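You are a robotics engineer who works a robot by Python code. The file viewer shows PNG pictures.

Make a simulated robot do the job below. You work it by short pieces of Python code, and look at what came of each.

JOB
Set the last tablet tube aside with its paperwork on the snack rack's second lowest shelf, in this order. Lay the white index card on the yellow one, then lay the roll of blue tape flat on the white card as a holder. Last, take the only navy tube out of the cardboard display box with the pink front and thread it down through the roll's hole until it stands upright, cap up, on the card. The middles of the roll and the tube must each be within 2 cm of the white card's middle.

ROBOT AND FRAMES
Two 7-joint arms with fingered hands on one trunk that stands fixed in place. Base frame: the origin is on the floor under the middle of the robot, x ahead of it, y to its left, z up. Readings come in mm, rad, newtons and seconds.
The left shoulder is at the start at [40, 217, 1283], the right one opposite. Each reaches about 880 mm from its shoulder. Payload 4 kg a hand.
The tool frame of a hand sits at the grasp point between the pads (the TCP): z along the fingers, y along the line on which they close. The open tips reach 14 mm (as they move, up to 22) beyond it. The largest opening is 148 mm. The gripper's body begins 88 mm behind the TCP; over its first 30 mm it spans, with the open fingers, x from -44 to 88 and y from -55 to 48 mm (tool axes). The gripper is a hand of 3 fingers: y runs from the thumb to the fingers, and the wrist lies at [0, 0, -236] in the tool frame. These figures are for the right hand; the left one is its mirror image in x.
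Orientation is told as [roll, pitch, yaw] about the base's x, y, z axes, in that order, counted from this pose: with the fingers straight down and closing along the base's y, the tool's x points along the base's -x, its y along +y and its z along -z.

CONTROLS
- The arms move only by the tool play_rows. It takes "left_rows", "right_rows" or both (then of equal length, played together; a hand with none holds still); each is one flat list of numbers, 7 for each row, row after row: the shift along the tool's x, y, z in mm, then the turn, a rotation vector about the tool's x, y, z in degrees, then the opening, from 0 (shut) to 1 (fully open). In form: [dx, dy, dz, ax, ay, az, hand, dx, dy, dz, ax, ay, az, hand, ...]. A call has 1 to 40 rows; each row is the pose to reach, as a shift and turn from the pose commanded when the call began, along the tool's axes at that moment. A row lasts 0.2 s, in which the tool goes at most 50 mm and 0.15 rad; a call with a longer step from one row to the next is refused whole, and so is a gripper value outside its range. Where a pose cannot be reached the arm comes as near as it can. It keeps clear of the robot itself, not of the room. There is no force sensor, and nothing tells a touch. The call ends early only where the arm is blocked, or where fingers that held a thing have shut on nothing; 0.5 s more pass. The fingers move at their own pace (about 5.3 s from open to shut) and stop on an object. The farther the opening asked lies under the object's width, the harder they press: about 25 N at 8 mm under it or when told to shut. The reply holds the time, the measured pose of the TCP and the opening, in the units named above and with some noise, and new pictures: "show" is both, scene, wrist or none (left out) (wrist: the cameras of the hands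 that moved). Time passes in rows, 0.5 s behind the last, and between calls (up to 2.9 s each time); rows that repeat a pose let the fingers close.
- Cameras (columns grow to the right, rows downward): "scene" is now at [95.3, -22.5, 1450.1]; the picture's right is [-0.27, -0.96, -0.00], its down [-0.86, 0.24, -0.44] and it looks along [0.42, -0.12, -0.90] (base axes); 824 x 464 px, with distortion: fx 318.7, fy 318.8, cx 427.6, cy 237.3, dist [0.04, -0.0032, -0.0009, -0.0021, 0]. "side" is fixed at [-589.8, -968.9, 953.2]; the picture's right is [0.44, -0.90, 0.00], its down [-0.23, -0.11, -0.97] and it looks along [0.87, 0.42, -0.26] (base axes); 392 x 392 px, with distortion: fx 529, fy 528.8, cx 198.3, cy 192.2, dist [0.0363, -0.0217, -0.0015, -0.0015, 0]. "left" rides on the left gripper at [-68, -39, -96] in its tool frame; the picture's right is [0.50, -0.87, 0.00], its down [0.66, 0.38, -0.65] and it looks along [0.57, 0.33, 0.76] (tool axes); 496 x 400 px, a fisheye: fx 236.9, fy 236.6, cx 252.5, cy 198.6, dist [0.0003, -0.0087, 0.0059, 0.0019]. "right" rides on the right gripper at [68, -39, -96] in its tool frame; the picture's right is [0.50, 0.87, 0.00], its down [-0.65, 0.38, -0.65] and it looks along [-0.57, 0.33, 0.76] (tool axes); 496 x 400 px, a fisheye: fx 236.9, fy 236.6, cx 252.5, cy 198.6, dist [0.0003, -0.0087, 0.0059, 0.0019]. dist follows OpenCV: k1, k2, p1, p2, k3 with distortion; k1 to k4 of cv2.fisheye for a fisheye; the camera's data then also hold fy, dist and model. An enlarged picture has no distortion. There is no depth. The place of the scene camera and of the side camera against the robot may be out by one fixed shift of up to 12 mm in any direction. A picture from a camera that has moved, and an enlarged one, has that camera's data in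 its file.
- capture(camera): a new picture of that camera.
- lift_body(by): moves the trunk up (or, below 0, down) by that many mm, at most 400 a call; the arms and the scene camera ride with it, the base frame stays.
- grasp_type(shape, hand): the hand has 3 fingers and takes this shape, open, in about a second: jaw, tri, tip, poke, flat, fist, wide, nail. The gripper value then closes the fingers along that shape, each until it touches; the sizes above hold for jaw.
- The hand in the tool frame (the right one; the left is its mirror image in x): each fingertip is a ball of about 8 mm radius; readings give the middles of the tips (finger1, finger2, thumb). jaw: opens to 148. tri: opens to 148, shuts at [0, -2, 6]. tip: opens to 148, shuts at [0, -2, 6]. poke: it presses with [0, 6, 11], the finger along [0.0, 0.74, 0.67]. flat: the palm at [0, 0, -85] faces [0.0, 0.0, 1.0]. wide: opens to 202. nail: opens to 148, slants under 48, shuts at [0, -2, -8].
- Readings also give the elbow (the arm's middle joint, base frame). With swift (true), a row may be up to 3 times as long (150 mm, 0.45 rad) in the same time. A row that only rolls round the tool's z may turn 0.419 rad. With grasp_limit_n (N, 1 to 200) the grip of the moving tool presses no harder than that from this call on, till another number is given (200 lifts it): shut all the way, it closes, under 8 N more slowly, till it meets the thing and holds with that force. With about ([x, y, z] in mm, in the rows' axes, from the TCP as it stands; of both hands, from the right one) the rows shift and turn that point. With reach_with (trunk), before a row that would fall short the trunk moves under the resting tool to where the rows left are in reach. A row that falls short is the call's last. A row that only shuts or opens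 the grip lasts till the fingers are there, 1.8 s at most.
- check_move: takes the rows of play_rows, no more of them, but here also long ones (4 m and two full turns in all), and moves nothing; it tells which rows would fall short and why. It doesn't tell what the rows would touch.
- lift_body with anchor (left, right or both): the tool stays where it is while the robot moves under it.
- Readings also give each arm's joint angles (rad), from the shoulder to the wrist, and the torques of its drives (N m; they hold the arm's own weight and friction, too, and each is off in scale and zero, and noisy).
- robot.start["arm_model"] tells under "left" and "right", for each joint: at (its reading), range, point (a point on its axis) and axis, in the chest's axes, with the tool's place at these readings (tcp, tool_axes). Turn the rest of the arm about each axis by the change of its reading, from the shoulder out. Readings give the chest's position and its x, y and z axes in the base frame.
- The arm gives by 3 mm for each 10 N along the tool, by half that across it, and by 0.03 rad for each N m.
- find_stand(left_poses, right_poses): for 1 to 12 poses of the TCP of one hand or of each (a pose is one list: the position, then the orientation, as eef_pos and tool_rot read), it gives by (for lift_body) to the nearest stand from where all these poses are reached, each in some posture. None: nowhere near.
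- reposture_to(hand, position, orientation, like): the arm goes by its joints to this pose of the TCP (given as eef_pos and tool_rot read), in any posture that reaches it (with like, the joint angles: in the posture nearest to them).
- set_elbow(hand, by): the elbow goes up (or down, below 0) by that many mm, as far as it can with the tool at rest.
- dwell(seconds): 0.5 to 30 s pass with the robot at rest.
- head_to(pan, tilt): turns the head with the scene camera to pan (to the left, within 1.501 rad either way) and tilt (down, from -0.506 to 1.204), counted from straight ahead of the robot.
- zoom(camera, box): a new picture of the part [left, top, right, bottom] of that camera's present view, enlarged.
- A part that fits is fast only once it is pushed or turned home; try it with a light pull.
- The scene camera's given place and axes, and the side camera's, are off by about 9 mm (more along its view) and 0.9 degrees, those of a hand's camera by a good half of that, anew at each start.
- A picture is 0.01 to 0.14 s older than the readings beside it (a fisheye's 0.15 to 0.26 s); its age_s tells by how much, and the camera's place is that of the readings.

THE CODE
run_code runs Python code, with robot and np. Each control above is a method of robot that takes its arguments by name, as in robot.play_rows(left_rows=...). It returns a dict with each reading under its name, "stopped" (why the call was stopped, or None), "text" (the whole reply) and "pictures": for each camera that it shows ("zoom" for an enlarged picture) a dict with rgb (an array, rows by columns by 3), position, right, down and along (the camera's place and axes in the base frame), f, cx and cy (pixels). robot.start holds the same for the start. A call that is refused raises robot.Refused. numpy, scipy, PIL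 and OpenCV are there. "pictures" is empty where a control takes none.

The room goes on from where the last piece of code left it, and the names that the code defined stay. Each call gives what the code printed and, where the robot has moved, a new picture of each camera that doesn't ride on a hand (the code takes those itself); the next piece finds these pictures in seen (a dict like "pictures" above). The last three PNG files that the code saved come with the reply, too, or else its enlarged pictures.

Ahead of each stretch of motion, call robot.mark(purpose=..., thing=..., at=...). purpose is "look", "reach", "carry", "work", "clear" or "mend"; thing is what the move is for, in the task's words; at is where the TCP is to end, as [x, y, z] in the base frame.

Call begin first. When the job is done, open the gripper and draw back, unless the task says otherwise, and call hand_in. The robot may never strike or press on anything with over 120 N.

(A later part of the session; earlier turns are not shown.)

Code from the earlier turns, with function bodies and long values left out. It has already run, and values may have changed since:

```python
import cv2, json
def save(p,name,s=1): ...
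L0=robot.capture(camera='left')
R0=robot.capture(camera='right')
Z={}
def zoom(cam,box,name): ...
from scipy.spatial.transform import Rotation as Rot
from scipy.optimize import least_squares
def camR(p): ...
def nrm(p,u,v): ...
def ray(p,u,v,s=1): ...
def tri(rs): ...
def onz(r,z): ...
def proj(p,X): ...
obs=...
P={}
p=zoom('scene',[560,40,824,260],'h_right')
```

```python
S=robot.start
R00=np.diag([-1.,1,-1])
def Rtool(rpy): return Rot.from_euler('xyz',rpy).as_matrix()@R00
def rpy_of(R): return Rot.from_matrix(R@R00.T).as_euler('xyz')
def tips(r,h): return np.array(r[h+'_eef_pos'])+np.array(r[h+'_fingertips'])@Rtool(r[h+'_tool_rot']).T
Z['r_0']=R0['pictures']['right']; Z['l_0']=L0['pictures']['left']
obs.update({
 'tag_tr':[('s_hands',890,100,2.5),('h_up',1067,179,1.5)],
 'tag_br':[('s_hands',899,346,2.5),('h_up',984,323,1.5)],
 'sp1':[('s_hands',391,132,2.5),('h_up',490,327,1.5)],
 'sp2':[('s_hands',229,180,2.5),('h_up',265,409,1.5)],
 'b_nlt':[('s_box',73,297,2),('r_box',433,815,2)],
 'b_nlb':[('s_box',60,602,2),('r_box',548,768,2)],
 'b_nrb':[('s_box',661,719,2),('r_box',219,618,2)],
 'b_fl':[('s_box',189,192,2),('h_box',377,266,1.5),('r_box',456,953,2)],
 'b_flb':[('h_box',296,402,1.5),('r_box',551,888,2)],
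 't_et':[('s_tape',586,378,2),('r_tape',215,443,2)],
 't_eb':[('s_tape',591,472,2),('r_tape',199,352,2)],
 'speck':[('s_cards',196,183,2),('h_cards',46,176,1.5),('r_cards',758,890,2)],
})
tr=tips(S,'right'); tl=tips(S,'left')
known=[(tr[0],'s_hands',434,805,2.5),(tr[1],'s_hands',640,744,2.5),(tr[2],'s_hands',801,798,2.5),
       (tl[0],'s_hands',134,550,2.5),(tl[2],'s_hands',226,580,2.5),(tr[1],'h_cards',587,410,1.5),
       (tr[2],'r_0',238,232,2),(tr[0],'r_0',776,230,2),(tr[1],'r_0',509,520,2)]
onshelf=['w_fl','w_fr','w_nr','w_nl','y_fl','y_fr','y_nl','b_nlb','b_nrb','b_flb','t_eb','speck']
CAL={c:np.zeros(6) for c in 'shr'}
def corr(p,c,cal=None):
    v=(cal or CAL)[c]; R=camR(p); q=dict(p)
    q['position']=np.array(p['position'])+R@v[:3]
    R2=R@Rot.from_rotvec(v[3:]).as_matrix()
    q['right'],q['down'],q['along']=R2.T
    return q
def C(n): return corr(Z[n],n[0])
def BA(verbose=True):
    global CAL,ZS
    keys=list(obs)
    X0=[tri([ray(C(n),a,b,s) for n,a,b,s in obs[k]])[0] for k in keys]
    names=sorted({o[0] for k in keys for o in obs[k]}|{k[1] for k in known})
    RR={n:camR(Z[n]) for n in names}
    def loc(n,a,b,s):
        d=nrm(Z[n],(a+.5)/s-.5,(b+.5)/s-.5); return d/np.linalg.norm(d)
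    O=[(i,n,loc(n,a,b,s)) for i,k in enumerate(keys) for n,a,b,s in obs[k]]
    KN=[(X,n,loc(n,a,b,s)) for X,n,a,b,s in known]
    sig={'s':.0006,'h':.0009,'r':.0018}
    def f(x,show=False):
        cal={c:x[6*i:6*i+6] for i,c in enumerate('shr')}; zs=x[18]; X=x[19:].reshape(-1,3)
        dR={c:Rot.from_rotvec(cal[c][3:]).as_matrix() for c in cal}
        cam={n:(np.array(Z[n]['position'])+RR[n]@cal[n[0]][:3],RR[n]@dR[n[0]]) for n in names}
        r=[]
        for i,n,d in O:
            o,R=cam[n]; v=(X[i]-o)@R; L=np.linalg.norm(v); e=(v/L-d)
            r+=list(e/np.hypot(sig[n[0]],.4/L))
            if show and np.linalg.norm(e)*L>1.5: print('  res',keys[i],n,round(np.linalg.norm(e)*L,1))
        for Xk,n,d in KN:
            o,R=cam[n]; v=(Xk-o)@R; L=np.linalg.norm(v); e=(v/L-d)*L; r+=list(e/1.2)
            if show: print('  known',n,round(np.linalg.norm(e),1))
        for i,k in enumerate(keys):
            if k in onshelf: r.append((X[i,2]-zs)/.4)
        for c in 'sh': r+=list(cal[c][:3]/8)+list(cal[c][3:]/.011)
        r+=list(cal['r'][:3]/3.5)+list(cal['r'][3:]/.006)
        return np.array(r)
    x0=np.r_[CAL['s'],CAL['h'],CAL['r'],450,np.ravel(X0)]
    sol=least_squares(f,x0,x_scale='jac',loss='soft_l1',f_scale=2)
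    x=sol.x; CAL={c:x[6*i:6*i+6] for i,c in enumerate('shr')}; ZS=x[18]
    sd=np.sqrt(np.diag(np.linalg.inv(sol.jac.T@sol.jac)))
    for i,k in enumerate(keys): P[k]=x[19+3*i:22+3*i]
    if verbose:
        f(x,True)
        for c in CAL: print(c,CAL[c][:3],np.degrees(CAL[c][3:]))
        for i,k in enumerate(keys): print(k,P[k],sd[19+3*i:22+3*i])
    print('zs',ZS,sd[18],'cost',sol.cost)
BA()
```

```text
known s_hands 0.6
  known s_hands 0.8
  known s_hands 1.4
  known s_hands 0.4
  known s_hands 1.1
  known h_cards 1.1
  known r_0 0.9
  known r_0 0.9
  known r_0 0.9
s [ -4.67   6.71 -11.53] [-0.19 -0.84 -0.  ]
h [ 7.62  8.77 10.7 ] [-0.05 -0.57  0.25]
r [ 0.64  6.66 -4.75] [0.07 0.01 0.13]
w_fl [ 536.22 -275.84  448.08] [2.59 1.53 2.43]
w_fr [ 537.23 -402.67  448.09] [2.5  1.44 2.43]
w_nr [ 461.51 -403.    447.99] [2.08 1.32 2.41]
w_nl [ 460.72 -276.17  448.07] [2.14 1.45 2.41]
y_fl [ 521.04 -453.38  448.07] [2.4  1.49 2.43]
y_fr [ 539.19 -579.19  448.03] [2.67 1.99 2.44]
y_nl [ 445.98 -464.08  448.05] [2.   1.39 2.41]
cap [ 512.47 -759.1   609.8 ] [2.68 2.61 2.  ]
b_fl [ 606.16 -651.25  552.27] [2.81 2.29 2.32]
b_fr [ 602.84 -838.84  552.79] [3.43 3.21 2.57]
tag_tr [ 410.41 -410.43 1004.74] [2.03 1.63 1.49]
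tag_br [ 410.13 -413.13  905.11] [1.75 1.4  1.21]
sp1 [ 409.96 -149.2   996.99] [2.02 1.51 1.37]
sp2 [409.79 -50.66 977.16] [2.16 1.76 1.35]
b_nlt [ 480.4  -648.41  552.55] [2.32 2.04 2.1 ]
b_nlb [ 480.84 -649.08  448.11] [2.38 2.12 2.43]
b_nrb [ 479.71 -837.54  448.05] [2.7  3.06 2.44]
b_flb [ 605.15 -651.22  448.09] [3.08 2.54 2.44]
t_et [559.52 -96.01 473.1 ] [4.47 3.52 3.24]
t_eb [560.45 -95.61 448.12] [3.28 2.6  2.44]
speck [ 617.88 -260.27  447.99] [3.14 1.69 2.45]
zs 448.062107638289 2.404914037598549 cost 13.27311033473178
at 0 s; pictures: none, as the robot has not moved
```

```python
def onx(r,x):
    o,d=r; return o+d*(x-o[0])/d[0]
print('lip bottom',onx(ray(C('s_hands'),300,222,2.5),410),onx(ray(C('s_hands'),950,217,2.5),410),onx(ray(C('h_up'),500,375,1.5),410))
print('lip top',onx(ray(C('s_hands'),200,115,2.5),410))
print('tag bl',onx(ray(C('h_up'),753,382,1.5),410))
print('left post',onx(ray(C('h_lelbow'),325,0,1.5),408),onx(ray(C('h_lelbow'),525,0,1.5),408),onx(ray(C('h_lelbow'),645,303,1.5),408),onx(ray(C('h_lelbow'),775,305,1.5),408))
print('right post',onx(ray(C('h_right'),1050,215,1.5),408),onx(ray(C('h_right'),700,490,1.5),408))
for uv in [(738,300),(600,318),(520,300),(510,283),(830,320)]:
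    print('left arm pt',uv,[onz(ray(C('h_lelbow'),*uv,1.5),z) for z in (1120,1090,1060,1030)])
for uv in [(330,411)]:
    print('left wrist',[onz(ray(C('h_up'),*uv,1.5),z) for z in (1090,1060,1030)])
zt=ZS+25
a=[onz(ray(C('r_tape'),*uv,2),zt) for uv in [(178,540),(709,490),(470,346),(410,677),(250,415),(620,610),(640,395),(250,640)]]
b=[onz(ray(C('r_tape'),*uv,2),zt) for uv in [(262,535),(623,495),(470,405),(410,628),(330,440),(550,588)]]
def circ(a):
    a=np.array(a)[:,:2]; s=least_squares(lambda x:np.linalg.norm(a-x[:2],axis=1)-x[2],[*a.mean(0),40]); return s.x,s.fun
print('tape',circ(a),circ(b))
print('tape side',onz(ray(C('s_tape'),385,348,2),zt))
c=C('s_box'); D=(P['cap']-c['position'])@c['along']
def ang(c,u1,u2,s): return np.arccos(ray(c,*u1,s)[1]@ray(c,*u2,s)[1])
D=np.linalg.norm(P['cap']-c['position'])
print('cap dia',ang(c,(391,145),(525,150),2)*D,'body',ang(c,(390,300),(506,305),2)*(D+12))
o,d=ray(c,452,254,2); t=(np.linalg.norm((P['cap']-o)[:2])-20)/np.linalg.norm(d[:2]); print('cap lower edge',o+d*t)
o,d=ray(c,457,166,2); t=(np.linalg.norm((P['cap']-o)[:2])-20)/np.linalg.norm(d[:2]); print('cap upper edge',o+d*t)
for uv in [(520,536),(770,466)]: print('edge h',onz(ray(C('h_cards'),*uv,1.5),ZS))
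for uv in [(400,243),(835,476),(985,548)]: print('edge r',onz(ray(C('r_cards'),*uv,2),ZS))
for uv in [(0,333),(400,412),(780,488)]: print('edge s',onz(ray(C('s_cards'),*uv,2),ZS))
for uv in [(0,430),(780,597)]: print('lip bottom s',onx(ray(C('s_cards'),*uv,2),410))
p=zoom('right',[185,115,255,185],'r_edge'); save(p,'a.png',2)
p=zoom('side',[0,205,66,271],'s_edge'); save(p,'b.png',2)
p=zoom('side',[140,228,206,294],'s_edge2'); save(p,'c.png',2.5)
```

```text
lip bottom [410.   -92.04 957.63] [ 410.   -438.13  957.64] [ 410.   -155.55  960.63]
lip top [ 410.    -35.51 1007.01]
tag bl [ 410.   -289.34  903.12]
left post [ 408.    184.78 1225.35] [ 408.    133.1  1212.71] [ 408.    185.2  1049.87] [ 408.    134.83 1026.07]
right post [ 408.   -911.81  931.72] [ 408.  -904.4  600.1]
left arm pt (738, 300) [array([ 341.67,  111.19, 1120.  ]), array([ 365.49,  124.47, 1090.  ]), array([ 389.32,  137.75, 1060.  ]), array([ 413.14,  151.03, 1030.  ])]
left arm pt (600, 318) [array([ 348.13,  163.28, 1120.  ]), array([ 372.56,  181.49, 1090.  ]), array([ 397.  ,  199.71, 1060.  ]), array([ 421.44,  217.93, 1030.  ])]
left arm pt (520, 300) [array([ 365.48,  193.79, 1120.  ]), array([ 391.56,  214.9 , 1090.  ]), array([ 417.65,  236.  , 1060.  ]), array([ 443.73,  257.11, 1030.  ])]
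left arm pt (510, 283) [array([ 374.95,  198.04, 1120.  ]), array([ 401.94,  219.55, 1090.  ]), array([ 428.92,  241.06, 1060.  ]), array([ 455.9 ,  262.57, 1030.  ])]
left arm pt (830, 320) [array([ 322.42,   77.26, 1120.  ]), array([ 344.42,   87.32, 1090.  ]), array([ 366.42,   97.39, 1060.  ]), array([ 388.42,  107.45, 1030.  ])]
left wrist [array([ 324.83,  -65.07, 1090.  ]), array([ 345.13,  -68.2 , 1060.  ]), array([ 365.44,  -71.32, 1030.  ])]
tape (array([557.2 , -39.92,  55.03]), array([-0.3 ,  1.29,  0.5 ,  0.64,  0.43, -0.68, -1.45, -0.42])) (array([556.57, -39.83,  37.34]), array([ 0.05,  0.82, -0.23,  0.56, -0.11, -1.08]))
tape side [556.93 -38.31 473.06]
cap dia 39.80142211988633 body 34.77169352364833
cap lower edge [ 492.91 -763.28  581.27]
cap upper edge [ 492.83 -762.88  609.37]
edge h [ 414.08 -386.92  448.06]
edge h [ 414.91 -491.87  448.06]
edge r [ 411.25 -472.68  448.06]
edge r [ 416.06 -322.91  448.06]
edge r [ 415.05 -263.45  448.06]
edge s [ 408.58 -280.98  448.06]
edge s [ 410.71 -475.76  448.06]
edge s [ 411.68 -639.36  448.06]
lip bottom s [ 410.   -278.05  400.65]
lip bottom s [ 410.   -641.55  402.76]
r_edge 6.50 times; it has an f, cx and cy of its own (496, 496, 3) 1539.3 475.2 584.3
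s_edge 5.96 times; it has an f, cx and cy of its own (392, 392, 3) 3150.7 1175.2 -76.3
s_edge2 5.94 times; it has an f, cx and cy of its own (392, 392, 3) 3142.8 346.0 -212.6
at 0 s; pictures: a.png, b.png, c.png
```

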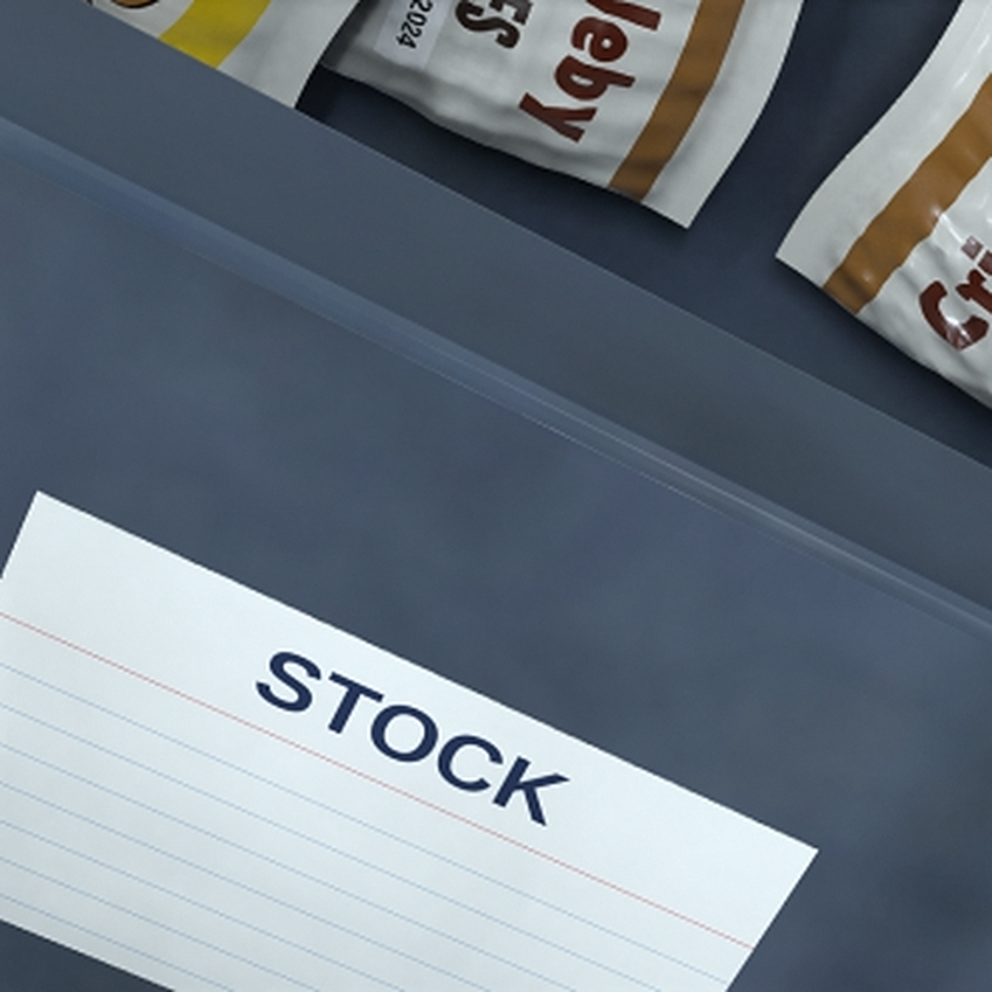

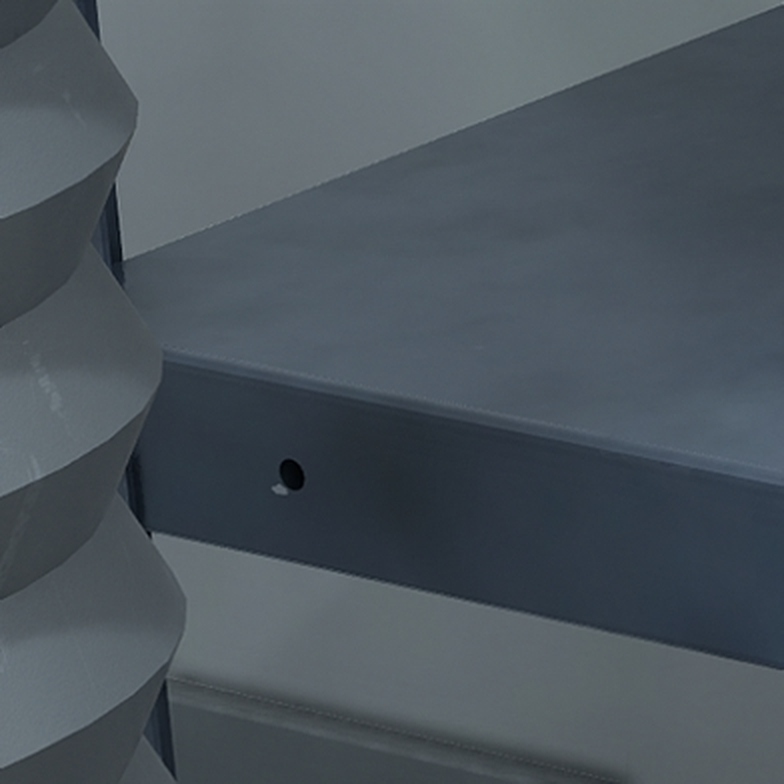

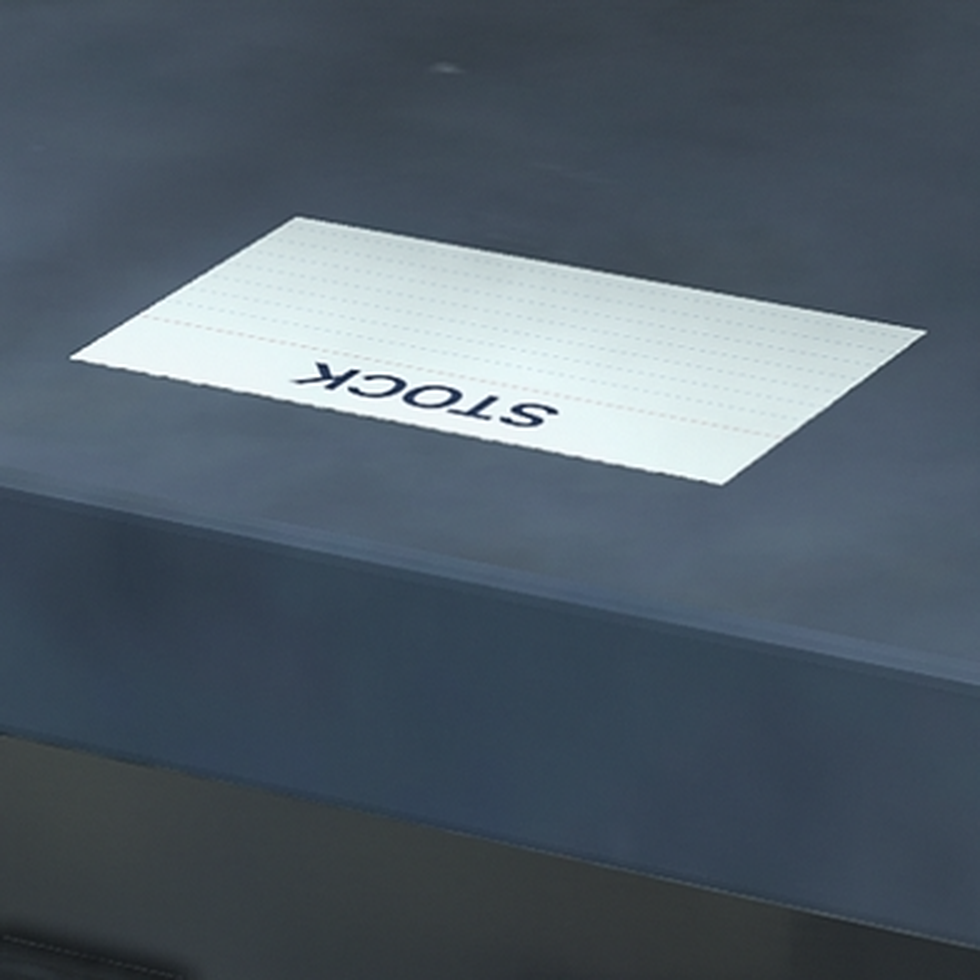

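```python
print('cart wheel',onz(ray(C('r_box'),345,165,2),0),'chair foot',onz(ray(Z['l_0'],890,232,2),0),'wall',onz(ray(C('h_lelbow'),665,512,1.5),0))
def brief(r,h='right'):
    print('t',r['time'],'stopped',r['stopped'],'pos',r[h+'_eef_pos'],'rot',r[h+'_tool_rot'],'w',r[h+'_grip_width'],'chest',r['chest position'])
    print('  tips',r[h+'_fingertips'],'elbow',r[h+'_elbow']); print('  q',r[h+'_joint angles'],'tau',r[h+'_joint torques'])
robot.mark(purpose='reach',thing='white index card',at=[508,-339,466])
r=robot.lift_body(by=-190); print(r['text'])
LAST=r
```

```text
cart wheel [  247.05 -1080.3      0.  ] chair foot [-303.82 -776.77    0.  ] wall [854.91 737.07  -0.  ]
time: 2.8
left_eef_pos: [311.1, -37.9, 618.9]
left_tool_rot: [0.002, 0.001, 0.0]
left_grip_width: 148.0
left_shape: jaw
left_fingertips: [[-71.0, 41.4, 6.2], [70.5, 40.6, 5.2], [-0.1, -81.6, 6.3]]
left_joint angles: [0.988, 0.141, -1.731, 1.862, -2.78, 1.848, -0.374]
left_joint torques: [13.95, -1.65, 4.85, 2.68, 0.0, -0.12, 0.24]
left_elbow: [341.0, 237.6, 885.7]
right_eef_pos: [278.4, -356.0, 553.3]
right_tool_rot: [0.003, 0.003, 0.0]
right_grip_width: 148.1
right_shape: jaw
right_fingertips: [[71.1, 41.3, 5.9], [-71.2, 40.6, 5.4], [0.8, -82.5, 6.3]]
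right_joint angles: [0.354, 1.136, -1.164, 1.991, 1.182, -1.33, -0.269]
right_joint torques: [8.17, 11.58, 4.35, 3.06, -0.01, 0.06, -0.09]
right_elbow: [114.4, -536.2, 931.4]
trunk travel left (down, up): [-263.0, 243.0]
chest position: [3.2, -2.7, 1091.4]
chest axes: [[1.0, 0.0, -0.0034], [0.0, 1.0, 0.0019], [0.0034, -0.0019, 1.0]]
head pan, tilt: [-0.274, 1.112]
at 3 s; pictures: scene, side
```

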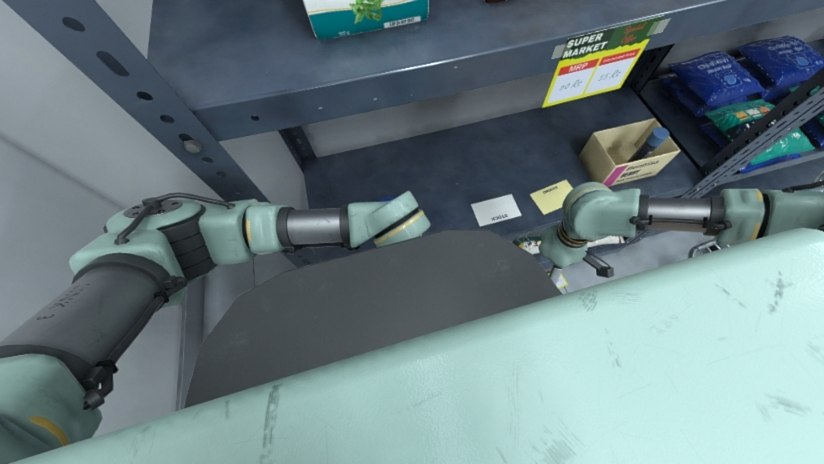

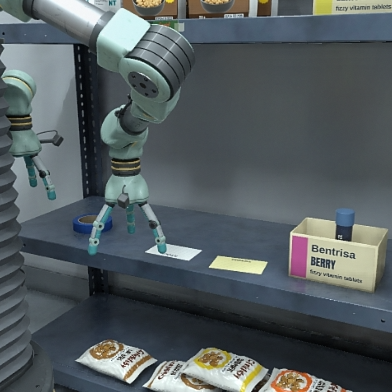

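```python
R1=r
q=robot.capture(camera='right'); Z['r_1']=q['pictures']['right']; save(Z['r_1'],'a.png',2)
p=zoom('side',[80,175,178,273],'s_h1'); save(p,'b.png',2.5)
p=zoom('scene',[455,160,595,240],'h_cards1'); save(p,'c.png',1.5)
```

```text
s_h1 4.00 times; it has an f, cx and cy of its own (392, 392, 3) 2114.5 472.3 68.8
h_cards1 5.76 times; it has an f, cx and cy of its own (460, 824, 3) 1837.0 -146.0 444.0
at 3 s; pictures: a.png, b.png, c.png
```

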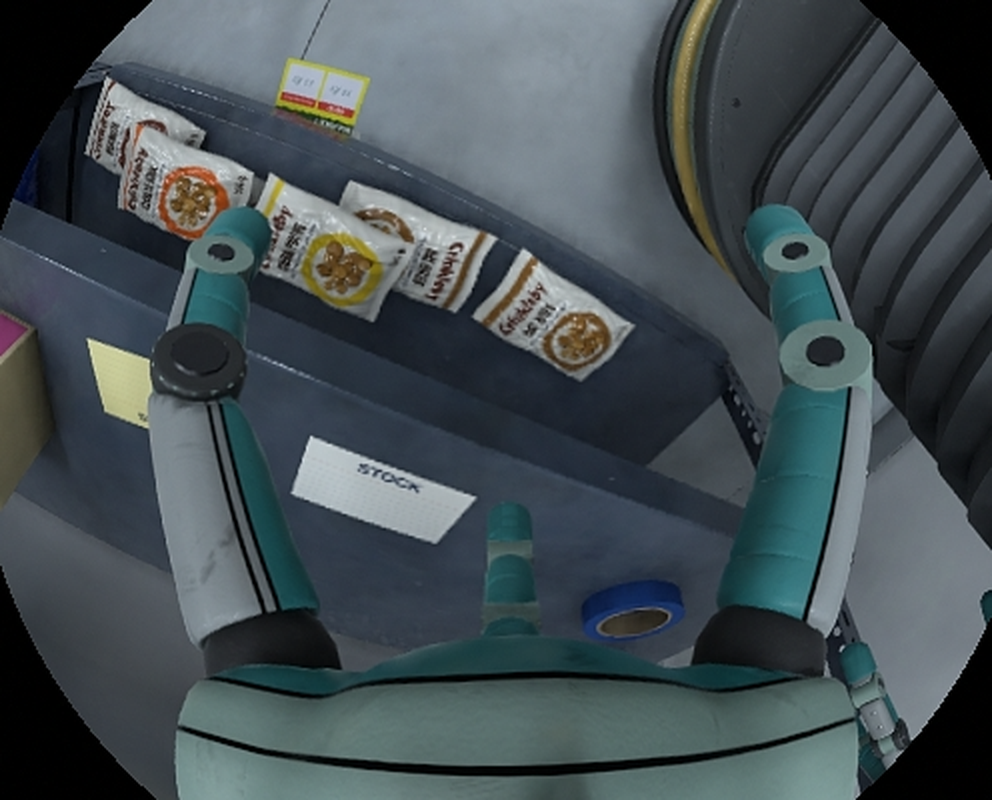

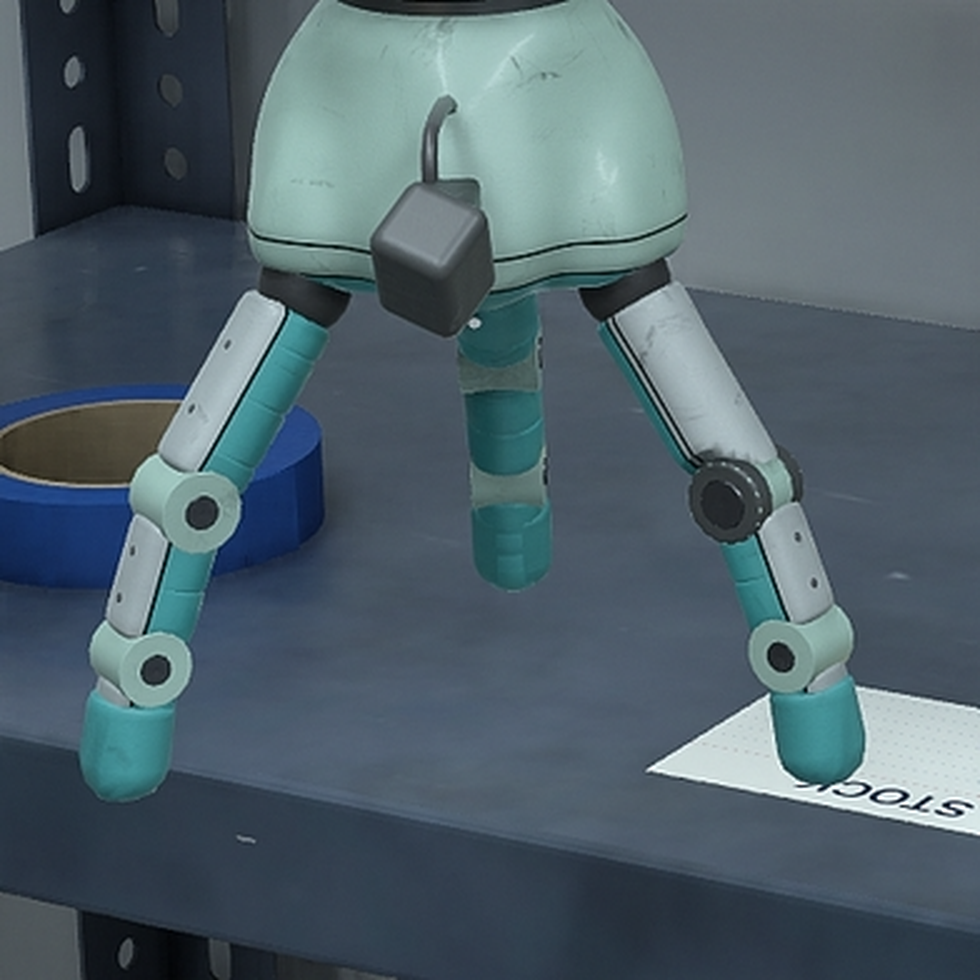

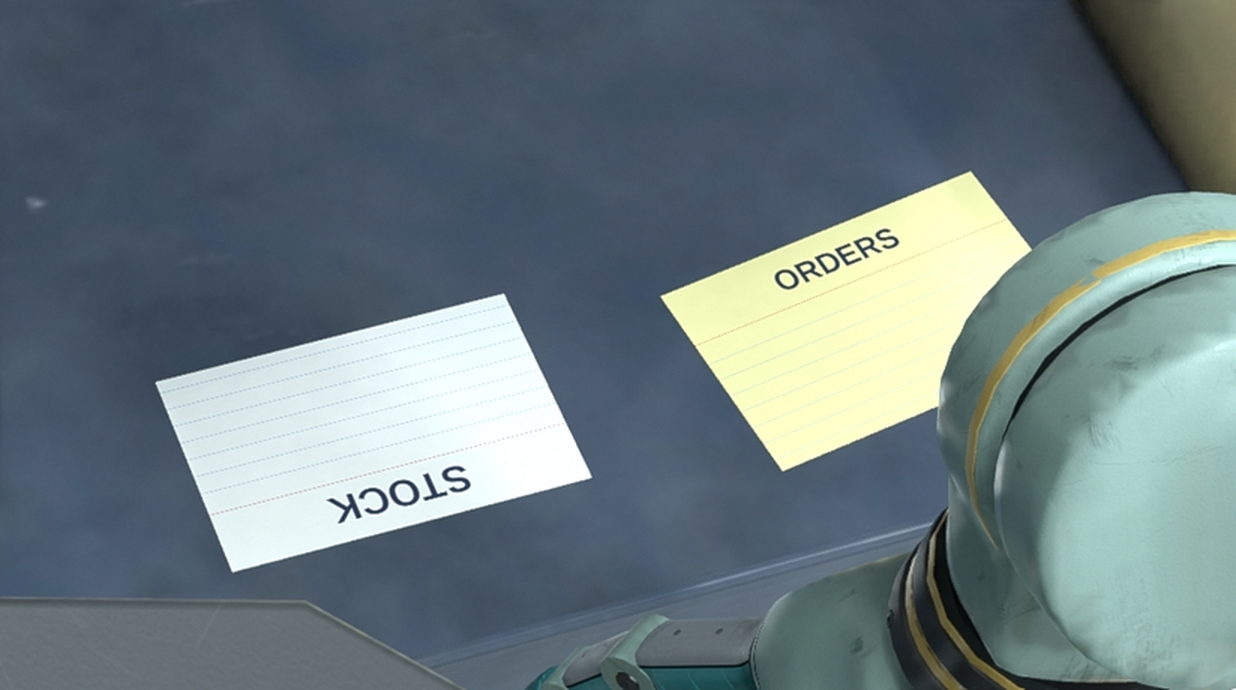

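```python
for k,uv in dict(w_fl=(155,382),w_fr=(504,293),w_nr=(592,477),w_nl=(232,573),y_fl=(661,296),y_fr=(971,171),y_nl=(782,471),speck=(36,203)).items(): obs[k].append(('h_cards1',*uv,1.5))
for k,uv in dict(w_fl=(436,544),w_fr=(290,492),w_nr=(310,436),w_nl=(477,496)).items(): obs[k].append(('r_1',*uv,2))
obs['y_nr']=[('s_cards',708,416,2),('r_1',86,338,2)]; onshelf.append('y_nr')
tr=tips(R1,'right')
known+=[(tr[0],'s_h1',124,760,2.5),(tr[1],'s_h1',512,554,2.5),(tr[2],'s_h1',821,745,2.5)]
BA()
r=robot.lift_body(by=-200,anchor='right'); print(r['text']); LAST=r
```

```text
known s_hands 0.7
  known s_hands 1.0
  known s_hands 1.0
  known s_hands 0.6
  known s_hands 1.4
  known h_cards 2.7
  known r_0 2.0
  known r_0 1.2
  known r_0 0.4
  known s_h1 0.9
  known s_h1 1.6
  known s_h1 0.6
s [-2.92  6.96 -9.08] [-0.2  -0.96  0.12]
h [5.86 7.18 9.76] [-0.12 -0.58  0.45]
r [-1.2   6.44 -6.03] [-0.06  0.31  0.38]
w_fl [ 537.15 -273.95  447.46] [1.7  1.2  1.03]
w_fr [ 537.29 -401.33  447.26] [1.7  1.14 1.02]
w_nr [ 461.82 -401.19  447.29] [1.45 1.02 1.02]
w_nl [ 461.11 -274.31  447.35] [1.45 1.08 1.01]
y_fl [ 521.1  -452.31  447.36] [1.67 1.2  1.03]
y_fr [ 538.89 -577.81  447.28] [1.93 1.43 1.03]
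y_nl [ 446.   -462.94  447.32] [1.48 1.09 1.02]
cap [ 511.48 -758.02  608.86] [2.44 1.56 1.31]
b_fl [ 605.08 -650.27  551.55] [2.22 1.55 1.34]
b_fr [ 601.28 -837.41  551.92] [2.98 1.91 1.57]
tag_tr [ 411.47 -410.43 1003.74] [1.52 1.19 1.23]
tag_br [ 411.   -412.83  904.11] [1.44 1.1  1.1 ]
sp1 [ 411.88 -148.34  996.53] [1.63 1.4  1.19]
sp2 [411.94 -49.4  976.92] [1.81 1.61 1.22]
b_nlt [ 479.22 -647.62  552.14] [2.   1.34 1.29]
b_nlb [ 480.13 -647.9   447.4 ] [1.99 1.41 1.04]
b_nrb [ 478.64 -835.79  447.27] [2.41 1.77 1.04]
b_flb [ 604.23 -650.    447.32] [2.35 1.87 1.05]
t_et [562.68 -92.37 471.71] [3.78 3.03 2.44]
t_eb [562.66 -92.6  447.35] [2.37 1.95 1.05]
speck [ 618.76 -258.72  447.26] [1.99 1.39 1.05]
y_nr [ 465.56 -587.82  447.02] [1.77 1.3  1.03]
zs 447.3043526049975 0.9728808021240122 cost 25.93894579280109
time: 6.1
left_eef_pos: [311.7, -38.6, 447.9]
left_tool_rot: [0.002, 0.001, 0.0]
left_grip_width: 148.0
left_shape: jaw
left_fingertips: [[-71.0, 41.4, 6.2], [70.5, 40.6, 5.2], [-0.1, -81.6, 6.3]]
left_joint angles: [0.99, 0.141, -1.731, 1.857, -2.777, 1.845, -0.374]
left_joint torques: [13.1, -1.4, 4.88, 2.37, 0.02, -0.2, 0.18]
left_elbow: [343.4, 243.1, 716.0]
left hand out of reach, approached as far as the arm can: row 1 (row 1: the arm would meet the robot's body; short by 30.0 mm and 0.0 rad)
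right_eef_pos: [278.6, -356.2, 553.3]
right_tool_rot: [0.003, 0.003, 0.0]
right_grip_width: 148.1
right_shape: jaw
right_fingertips: [[71.1, 41.3, 5.9], [-71.2, 40.6, 5.4], [0.8, -82.5, 6.3]]
right_joint angles: [0.625, 1.379, -1.073, 2.388, 1.641, -1.67, -0.061]
right_joint torques: [7.47, 10.08, 4.89, 1.85, -0.09, 0.06, -0.1]
right_elbow: [103.5, -568.5, 851.9]
trunk travel left (down, up): [-93.0, 413.0]
chest position: [1.8, -0.6, 920.1]
chest axes: [[1.0, 0.0, -0.0032], [0.0, 1.0, 0.0019], [0.0032, -0.0019, 1.0]]
head pan, tilt: [-0.274, 1.112]
at 6 s; pictures: scene, side
```

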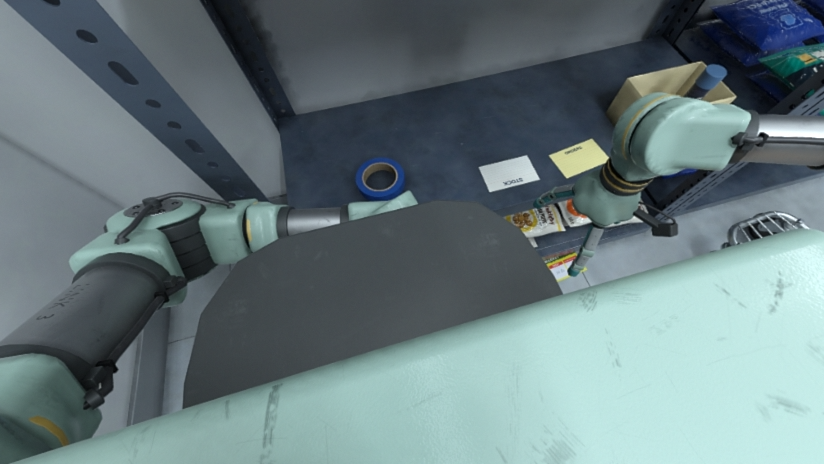

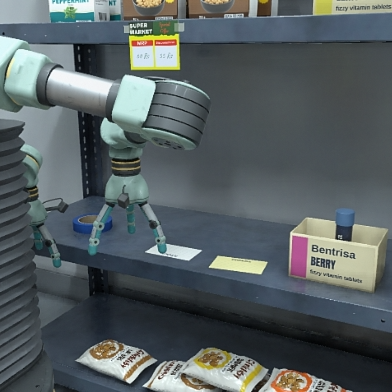

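```python
from scipy.interpolate import PchipInterpolator, CubicSpline
from scipy.spatial.transform import RotationSpline, Slerp
R2=LAST
AM=robot.start['arm_model']['right']
def fk(q,rd=None):
    rd=rd or LAST
    Rm=np.eye(3); t=np.zeros(3); pts=[]
    for i in range(7):
        a=np.array(AM['axis'][i]); a=a/np.linalg.norm(a); p=np.array(AM['point'][i])
        pts.append(Rm@p+t)
        Ri=Rot.from_rotvec(a*(q[i]-AM['at'][i])).as_matrix()
        t=t+Rm@(p-Ri@p); Rm=Rm@Ri
    A=np.array(rd['chest axes']).T; c=np.array(rd['chest position'])
    return A@(Rm@np.array(AM['tcp'])+t)+c, A@Rm@np.array(AM['tool_axes']).T, np.array(pts)@A.T+c
print(fk(LAST['right_joint angles'])[0],LAST['right_eef_pos'])
def ori(head,tilt,roll=0):
    # thumb on the far/upper side; head = heading in deg, tilt from straight down in deg
    return (Rot.from_euler('z',head,degrees=True)*Rot.from_euler('y',-tilt,degrees=True)*Rot.from_euler('z',90+roll,degrees=True)).as_matrix()@R00
print(ori(0,90))
lo,hi=np.array(AM['range']).T
def ik(p,R,q0):
    def f(q):
        a,b,_=fk(q); return np.r_[a-p,200*Rot.from_matrix(R.T@b).as_rotvec(),1.0*(q-q0)]
    s=least_squares(f,np.clip(q0,lo+1e-3,hi-1e-3),bounds=(lo,hi)); return s.x,np.linalg.norm(s.fun[:6])
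CMD=[np.array(LAST['right_eef_pos'],float),Rtool(LAST['right_tool_rot']),1.0]
def path(wps,start=None,v=40,w=0.13,n=None,ease=True):
    st=start or CMD
    ps=np.array([st[0]]+[np.array(a[0],float) for a in wps]); Rs=[st[1]]+[a[1] for a in wps]
    rv=np.array([Rot.from_matrix(Rs[0].T@R).as_rotvec() for R in Rs])
    seg=np.array([max(np.linalg.norm(ps[i+1]-ps[i])/v,Rot.from_matrix(Rs[i].T@Rs[i+1]).magnitude()/w,1e-3) for i in range(len(wps))])
    s=np.r_[0,np.cumsum(seg)]; F=PchipInterpolator(s,np.c_[ps,rv])
    N=n or int(np.ceil(s[-1]))+(2 if ease else 0)
    while True:
        wt=np.ones(N)
        if ease and N>=4: wt[[0,-1]]=.35; wt[[1,-2]]=.75
        u=np.cumsum(wt)/wt.sum()*s[-1]; Y=F(u)
        out=[(y[:3],Rs[0]@Rot.from_rotvec(y[3:]).as_matrix()) for y in Y]
        al=[(st[0],st[1])]+out
        if all(np.linalg.norm(al[i+1][0]-al[i][0])<49 and Rot.from_matrix(al[i][1].T@al[i+1][1]).magnitude()<.148 for i in range(N)): return out
        N+=1
def rows_of(poses,hand):
    hs=[hand]*len(poses) if np.isscalar(hand) else list(hand)
    rows=[]
    for (p,R),h in zip(poses,hs):
        rows+=list(CMD[1].T@(np.array(p)-CMD[0]))+list(Rot.from_matrix(CMD[1].T@R).as_rotvec(degrees=True))+[h]
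    return [float(x) for x in rows],hs
def play(poses,hand,**kw):
    global LAST,CMD
    rows,hs=rows_of(poses,hand)
    r=robot.play_rows(right_rows=rows,**kw); LAST=r
    CMD=[np.array(poses[-1][0],float),poses[-1][1],hs[-1]]
    brief(r); print('  rows',len(poses),'err',np.array(r['right_eef_pos'])-CMD[0],Rot.from_matrix(Rtool(r['right_tool_rot'])@CMD[1].T).as_rotvec(degrees=True))
    for l in r['text'].split('\n'):
        if not l.startswith(('left_','right_','time','trunk','chest','head')): print('  !!',l)
    return r
seq=[('card',[509,-338,468],ori(0,0)),('drag',[432,-338,468],ori(0,0)),('up',[400,-338,500],ori(0,30)),('pre',[350,-338,450],ori(0,90)),('pinch',[392,-338,445],ori(0,90)),('lift',[392,-338,490],ori(0,80)),
     ('lay',[478,-522,484],ori(8,55)),('off',[450,-500,540],ori(8,45)),('tape',[559,-37,470],ori(0,0)),('tape2',[492,-520,470],ori(-30,0)),('mid',[470,-620,640],ori(-40,15)),('tube',[511,-758,598],ori(-49,32)),('tubeup',[490,-740,715],ori(-49,50)),('tube2',[492,-520,598],ori(-34,32))]
q=np.array(LAST['right_joint angles']); st=CMD
for nm,p,R in seq:
    for pp,RR in path([(p,R)],start=st,ease=False): q,e=ik(pp,RR,q)
    pts=fk(q)[2]; print(nm,q,round(e,1),'elbow',pts[3].round(),'wrist',pts[5].round()); st=[np.array(p,float),R]
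print(robot.find_stand(right_poses=[[*map(float,p),*map(float,rpy_of(R))] for nm,p,R in seq[:12]])['text'])
pp=path([([430,-344,535],ori(-35,0)),([508,-338,482],ori(0,0))],n=20)
print(robot.check_move(right_rows=rows_of(pp,.19)[0])['text'])
p=zoom('scene',[340,145,430,205],'h_tape2'); save(p,'a.png',1.5)
p=zoom('scene',[470,125,690,290],'h_cards2'); save(p,'b.png',1.5)
p=zoom('scene',[600,45,750,130],'h_box2'); save(p,'c.png',1.5)
```

```text
[ 274.68 -354.17  555.2 ] [278.6, -356.2, 553.3]
[[ 0. -0.  1.]
 [-1.  0.  0.]
 [-0. -1. -0.]]
card [ 0.83  0.76 -1.01  1.4   1.62 -1.79 -2.08] 0.0 elbow [ 255. -449.  742.] wrist [ 509. -338.  704.]
drag [ 0.7   0.93 -1.02  1.73  1.61 -1.76 -1.91] 0.0 elbow [ 204. -493.  749.] wrist [ 432. -338.  704.]
up [ 0.31  1.18 -0.9   2.22  0.82 -1.31 -1.68] 0.0 elbow [ 104. -543.  772.] wrist [ 282. -338.  704.]
pre [-0.28  0.82 -0.85  1.61 -1.42 -1.24 -0.32] 0.0 elbow [ -17. -467.  660.] wrist [ 114. -338.  450.]
pinch [-0.18  0.79 -0.86  1.55 -1.42 -1.17 -0.34] 0.0 elbow [   9. -459.  649.] wrist [ 156. -338.  445.]
lift [-0.21  0.97 -0.84  1.91 -1.04 -1.06 -0.73] 0.0 elbow [  10. -504.  698.] wrist [ 160. -338.  531.]
lay [ 0.04  1.26 -0.69  1.5  -1.14 -0.03 -0.74] 0.0 elbow [  67. -556.  791.] wrist [ 287. -549.  619.]
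off [ 0.82  1.51 -1.54  1.81  0.43 -0.25 -1.96] 0.1 elbow [  77. -577.  886.] wrist [ 285. -523.  707.]
tape [ 1.19  0.13 -1.6   1.03  1.75 -1.56 -1.75] 0.0 elbow [ 377. -234.  785.] wrist [559. -37. 706.]
tape2 [ 1.08  0.99 -1.47  1.05  1.88 -1.38 -2.17] 0.0 elbow [ 236. -505.  817.] wrist [ 492. -520.  706.]
mid [ 1.3   1.34 -1.4   1.4   1.79 -1.53 -1.91] 0.0 elbow [ 146. -564.  896.] wrist [ 423. -581.  868.]
tube [ 1.17  1.21 -1.39  0.88  1.51 -1.01 -2.19] 0.0 elbow [ 185. -546.  864.] wrist [ 429. -664.  798.]
tubeup [ 1.22  1.49 -1.36  1.5   1.05 -1.11 -1.65] 0.0 elbow [  96. -576.  906.] wrist [ 371. -604.  866.]
tube2 [ 1.13  1.33 -1.45  1.85  1.19 -1.32 -1.43] 0.0 elbow [ 144. -562.  875.] wrist [ 388. -450.  798.]
by: 0.0
every row is in reach
right fingertips at the last pose, as now bent (base frame): [[466.0, -409.0, 477.0], [466.0, -267.0, 477.0], [589.0, -338.0, 477.0]]
h_tape2 7.70 times; it has an f, cx and cy of its own (460, 824, 3) 2452.7 737.9 707.2
h_cards2 2.80 times; it has an f, cx and cy of its own (460, 824, 3) 892.3 -7.3 312.4
h_box2 5.44 times; it has an f, cx and cy of its own (460, 824, 3) 1735.1 -897.5 1022.2
at 6 s; pictures: scene, side, a.png, b.png, c.png
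```

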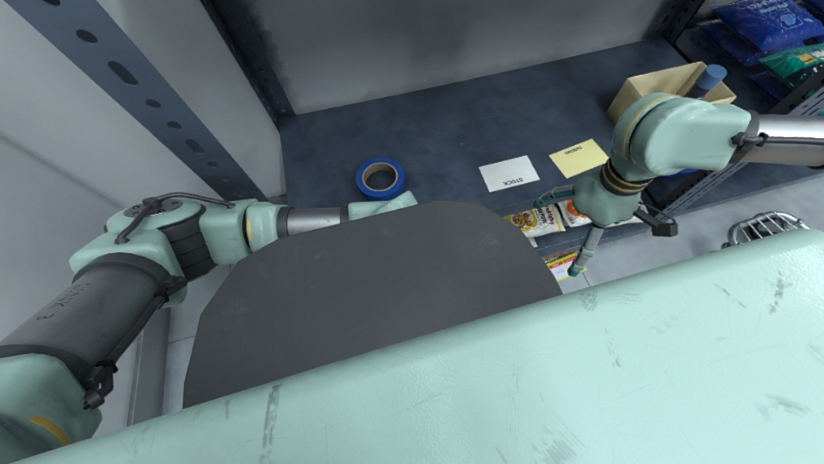

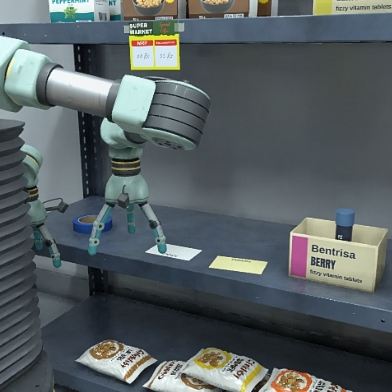

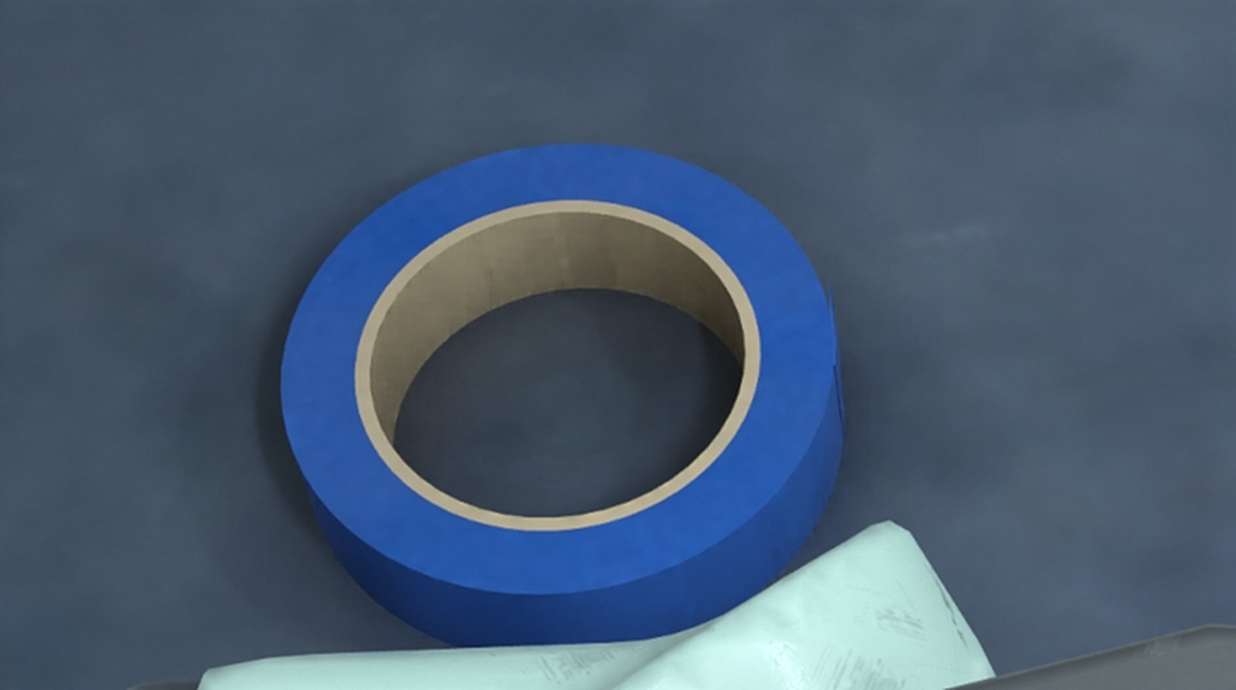

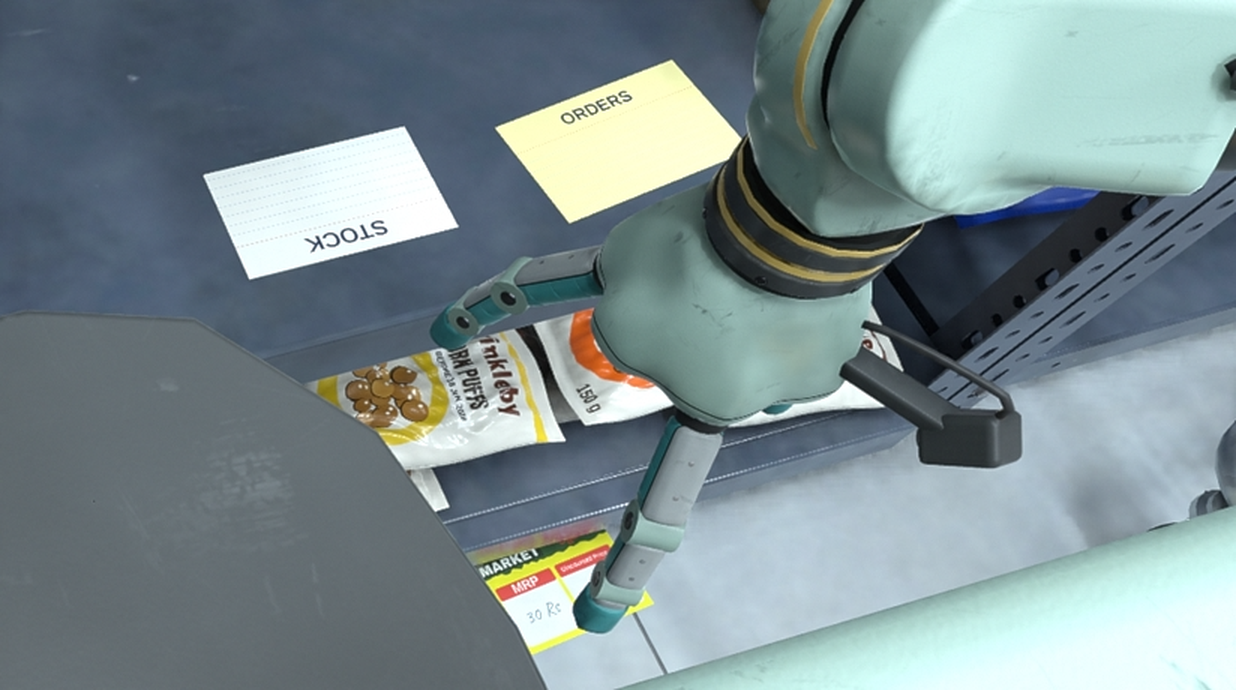

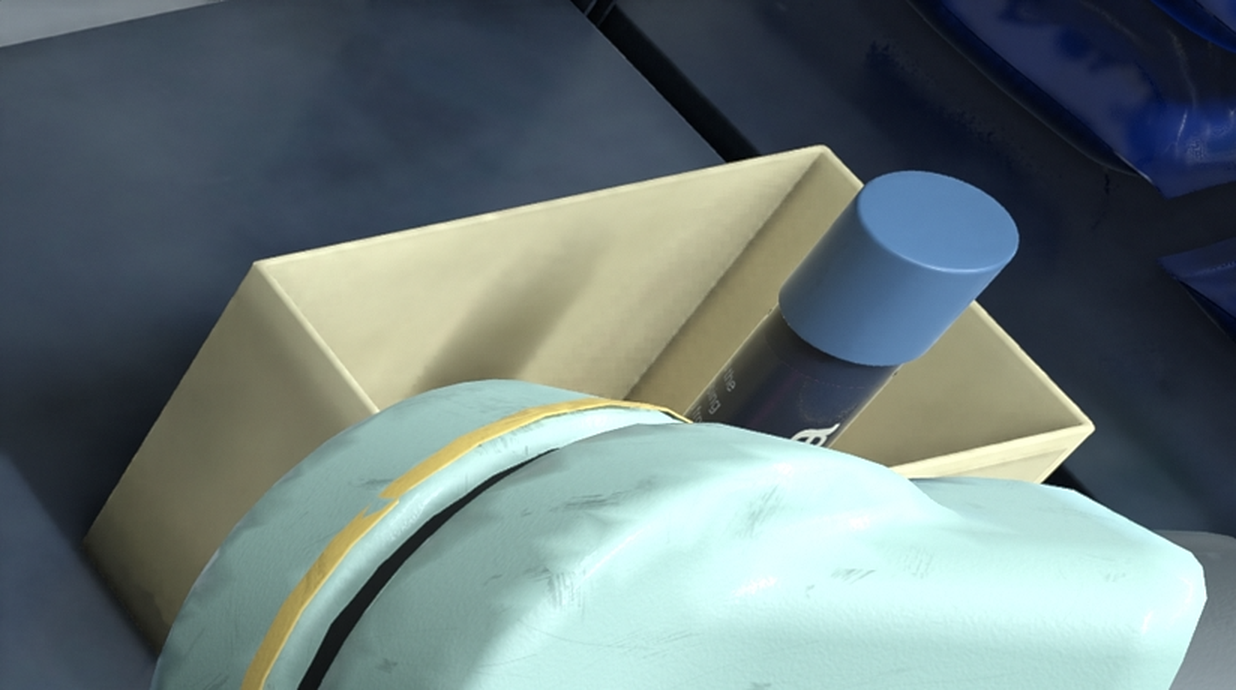

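```python
for k,uv in dict(w_fl=(203,175),w_fr=(404,126),w_nr=(459,226),w_nl=(250,279),y_fl=(495,128),y_fr=(672,60),y_nl=(569,224),speck=(133,78)).items(): obs[k].append(('h_cards2',*uv,1.5))
for k,uv in dict(cap=(938,221),b_fl=(253,262),b_fr=(824,145),b_flb=(83,543)).items(): obs[k].append(('h_box2',*uv,1.5))
obs['b_nrt']=[('h_box2',1095,428,1.5),('s_box',688,397,2)]
obs['t_c']=[('h_tape2',558,361,1.5),('s_tape',385,348,2),('r_tape',443,520,2)]
tr=tips(R2,'right')
known+=[(tr[0],'h_cards2',597,613,1.5),(tr[1],'h_cards2',448,332,1.5)]
BA()
robot.mark(purpose='reach',thing='white index card',at=[508,-338,466])
pp=path([([430,-344,535],ori(-35,0)),([508,-338,480],ori(0,0))],n=19)
r=play(pp,.19,show='wrist'); R3=r
Z['r_3']=r['pictures']['right']; save(Z['r_3'],'a.png',2)
p=zoom('side',[140,205,206,271],'s_h3'); save(p,'b.png',2.5)
p=zoom('scene',[470,135,570,200],'h_cards3'); save(p,'c.png',1.5)
```

```text
known s_hands 0.5
  known s_hands 0.8
  known s_hands 1.2
  known s_hands 0.8
  known s_hands 1.5
  known h_cards 2.3
  known r_0 2.4
  known r_0 1.3
  known r_0 0.7
  known s_h1 0.8
  known s_h1 1.4
  known s_h1 0.6
  known h_cards2 1.1
  known h_cards2 2.4
s [-3.75  7.01 -9.97] [-0.19 -0.9   0.11]
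h [5.99 6.68 9.64] [-0.13 -0.55  0.46]
r [-1.41  6.47 -6.18] [-0.05  0.27  0.38]
w_fl [ 537.03 -274.64  447.72] [1.19 1.   0.83]
w_fr [ 537.35 -401.84  447.48] [1.26 1.04 0.83]
w_nr [ 461.69 -401.84  447.56] [1.1  0.9  0.82]
w_nl [ 461.05 -275.    447.62] [1.03 0.86 0.81]
y_fl [ 521.03 -452.83  447.57] [1.28 1.09 0.84]
y_fr [ 538.81 -578.36  447.5 ] [1.56 1.31 0.84]
y_nl [ 445.83 -463.39  447.52] [1.16 0.96 0.82]
cap [ 511.39 -758.63  609.25] [1.98 1.42 1.14]
b_fl [ 605.36 -650.8   551.58] [1.84 1.45 1.17]
b_fr [ 601.37 -838.08  552.06] [2.42 1.75 1.34]
tag_tr [ 411.42 -410.66 1004.2 ] [1.08 0.97 1.11]
tag_br [ 410.94 -413.12  904.51] [1.09 0.93 1.02]
sp1 [ 411.88 -148.66  996.92] [1.16 1.01 1.12]
sp2 [411.98 -49.77 977.26] [1.34 1.11 1.18]
b_nlt [ 479.16 -648.13  552.37] [1.85 1.27 1.19]
b_nlb [ 480.04 -648.47  447.63] [1.78 1.32 0.85]
b_nrb [ 478.51 -836.44  447.5 ] [2.23 1.63 0.85]
b_flb [ 604.29 -650.49  447.54] [1.92 1.73 0.86]
t_et [562.44 -93.23 472.06] [3.48 2.82 2.34]
t_eb [562.57 -93.36 447.58] [1.98 1.71 0.86]
speck [ 618.69 -259.35  447.49] [1.39 1.2  0.86]
y_nr [ 465.53 -588.31  447.24] [1.61 1.24 0.85]
b_nrt [ 478.52 -836.25  551.45] [2.31 1.57 1.24]
t_c [558.57 -36.45 472.74] [1.89 1.29 1.52]
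zs 447.5351281450486 0.7671340921411147 cost 29.858247381112815
t 11.3 stopped None pos [508.2, -338.7, 480.4] rot [-0.003, 0.001, 1.568] w 28.2 chest [3.9, -2.2, 921.3]
  tips [[19.4, 10.7, 5.3], [-18.7, 11.2, 6.5], [0.3, -21.7, 6.3]] elbow [251.7, -457.0, 741.4]
  q [0.815, 0.784, -0.974, 1.475, 1.644, -1.848, -2.012] tau [17.19, 7.24, 5.77, 3.06, 0.06, -0.1, 0.0]
  rows 19 err [ 0.2 -0.7  0.4] [-0.06 -0.17 -0.16]
  !! right joints allow a turn about the tool's z of: [5.061, -0.873]
s_h3 5.94 times; it has an f, cx and cy of its own (392, 392, 3) 3142.8 346.0 -76.2
h_cards3 7.10 times; it has an f, cx and cy of its own (460, 824, 3) 2263.0 -240.7 722.4
at 11 s; pictures: scene, side, a.png, b.png, c.png
```

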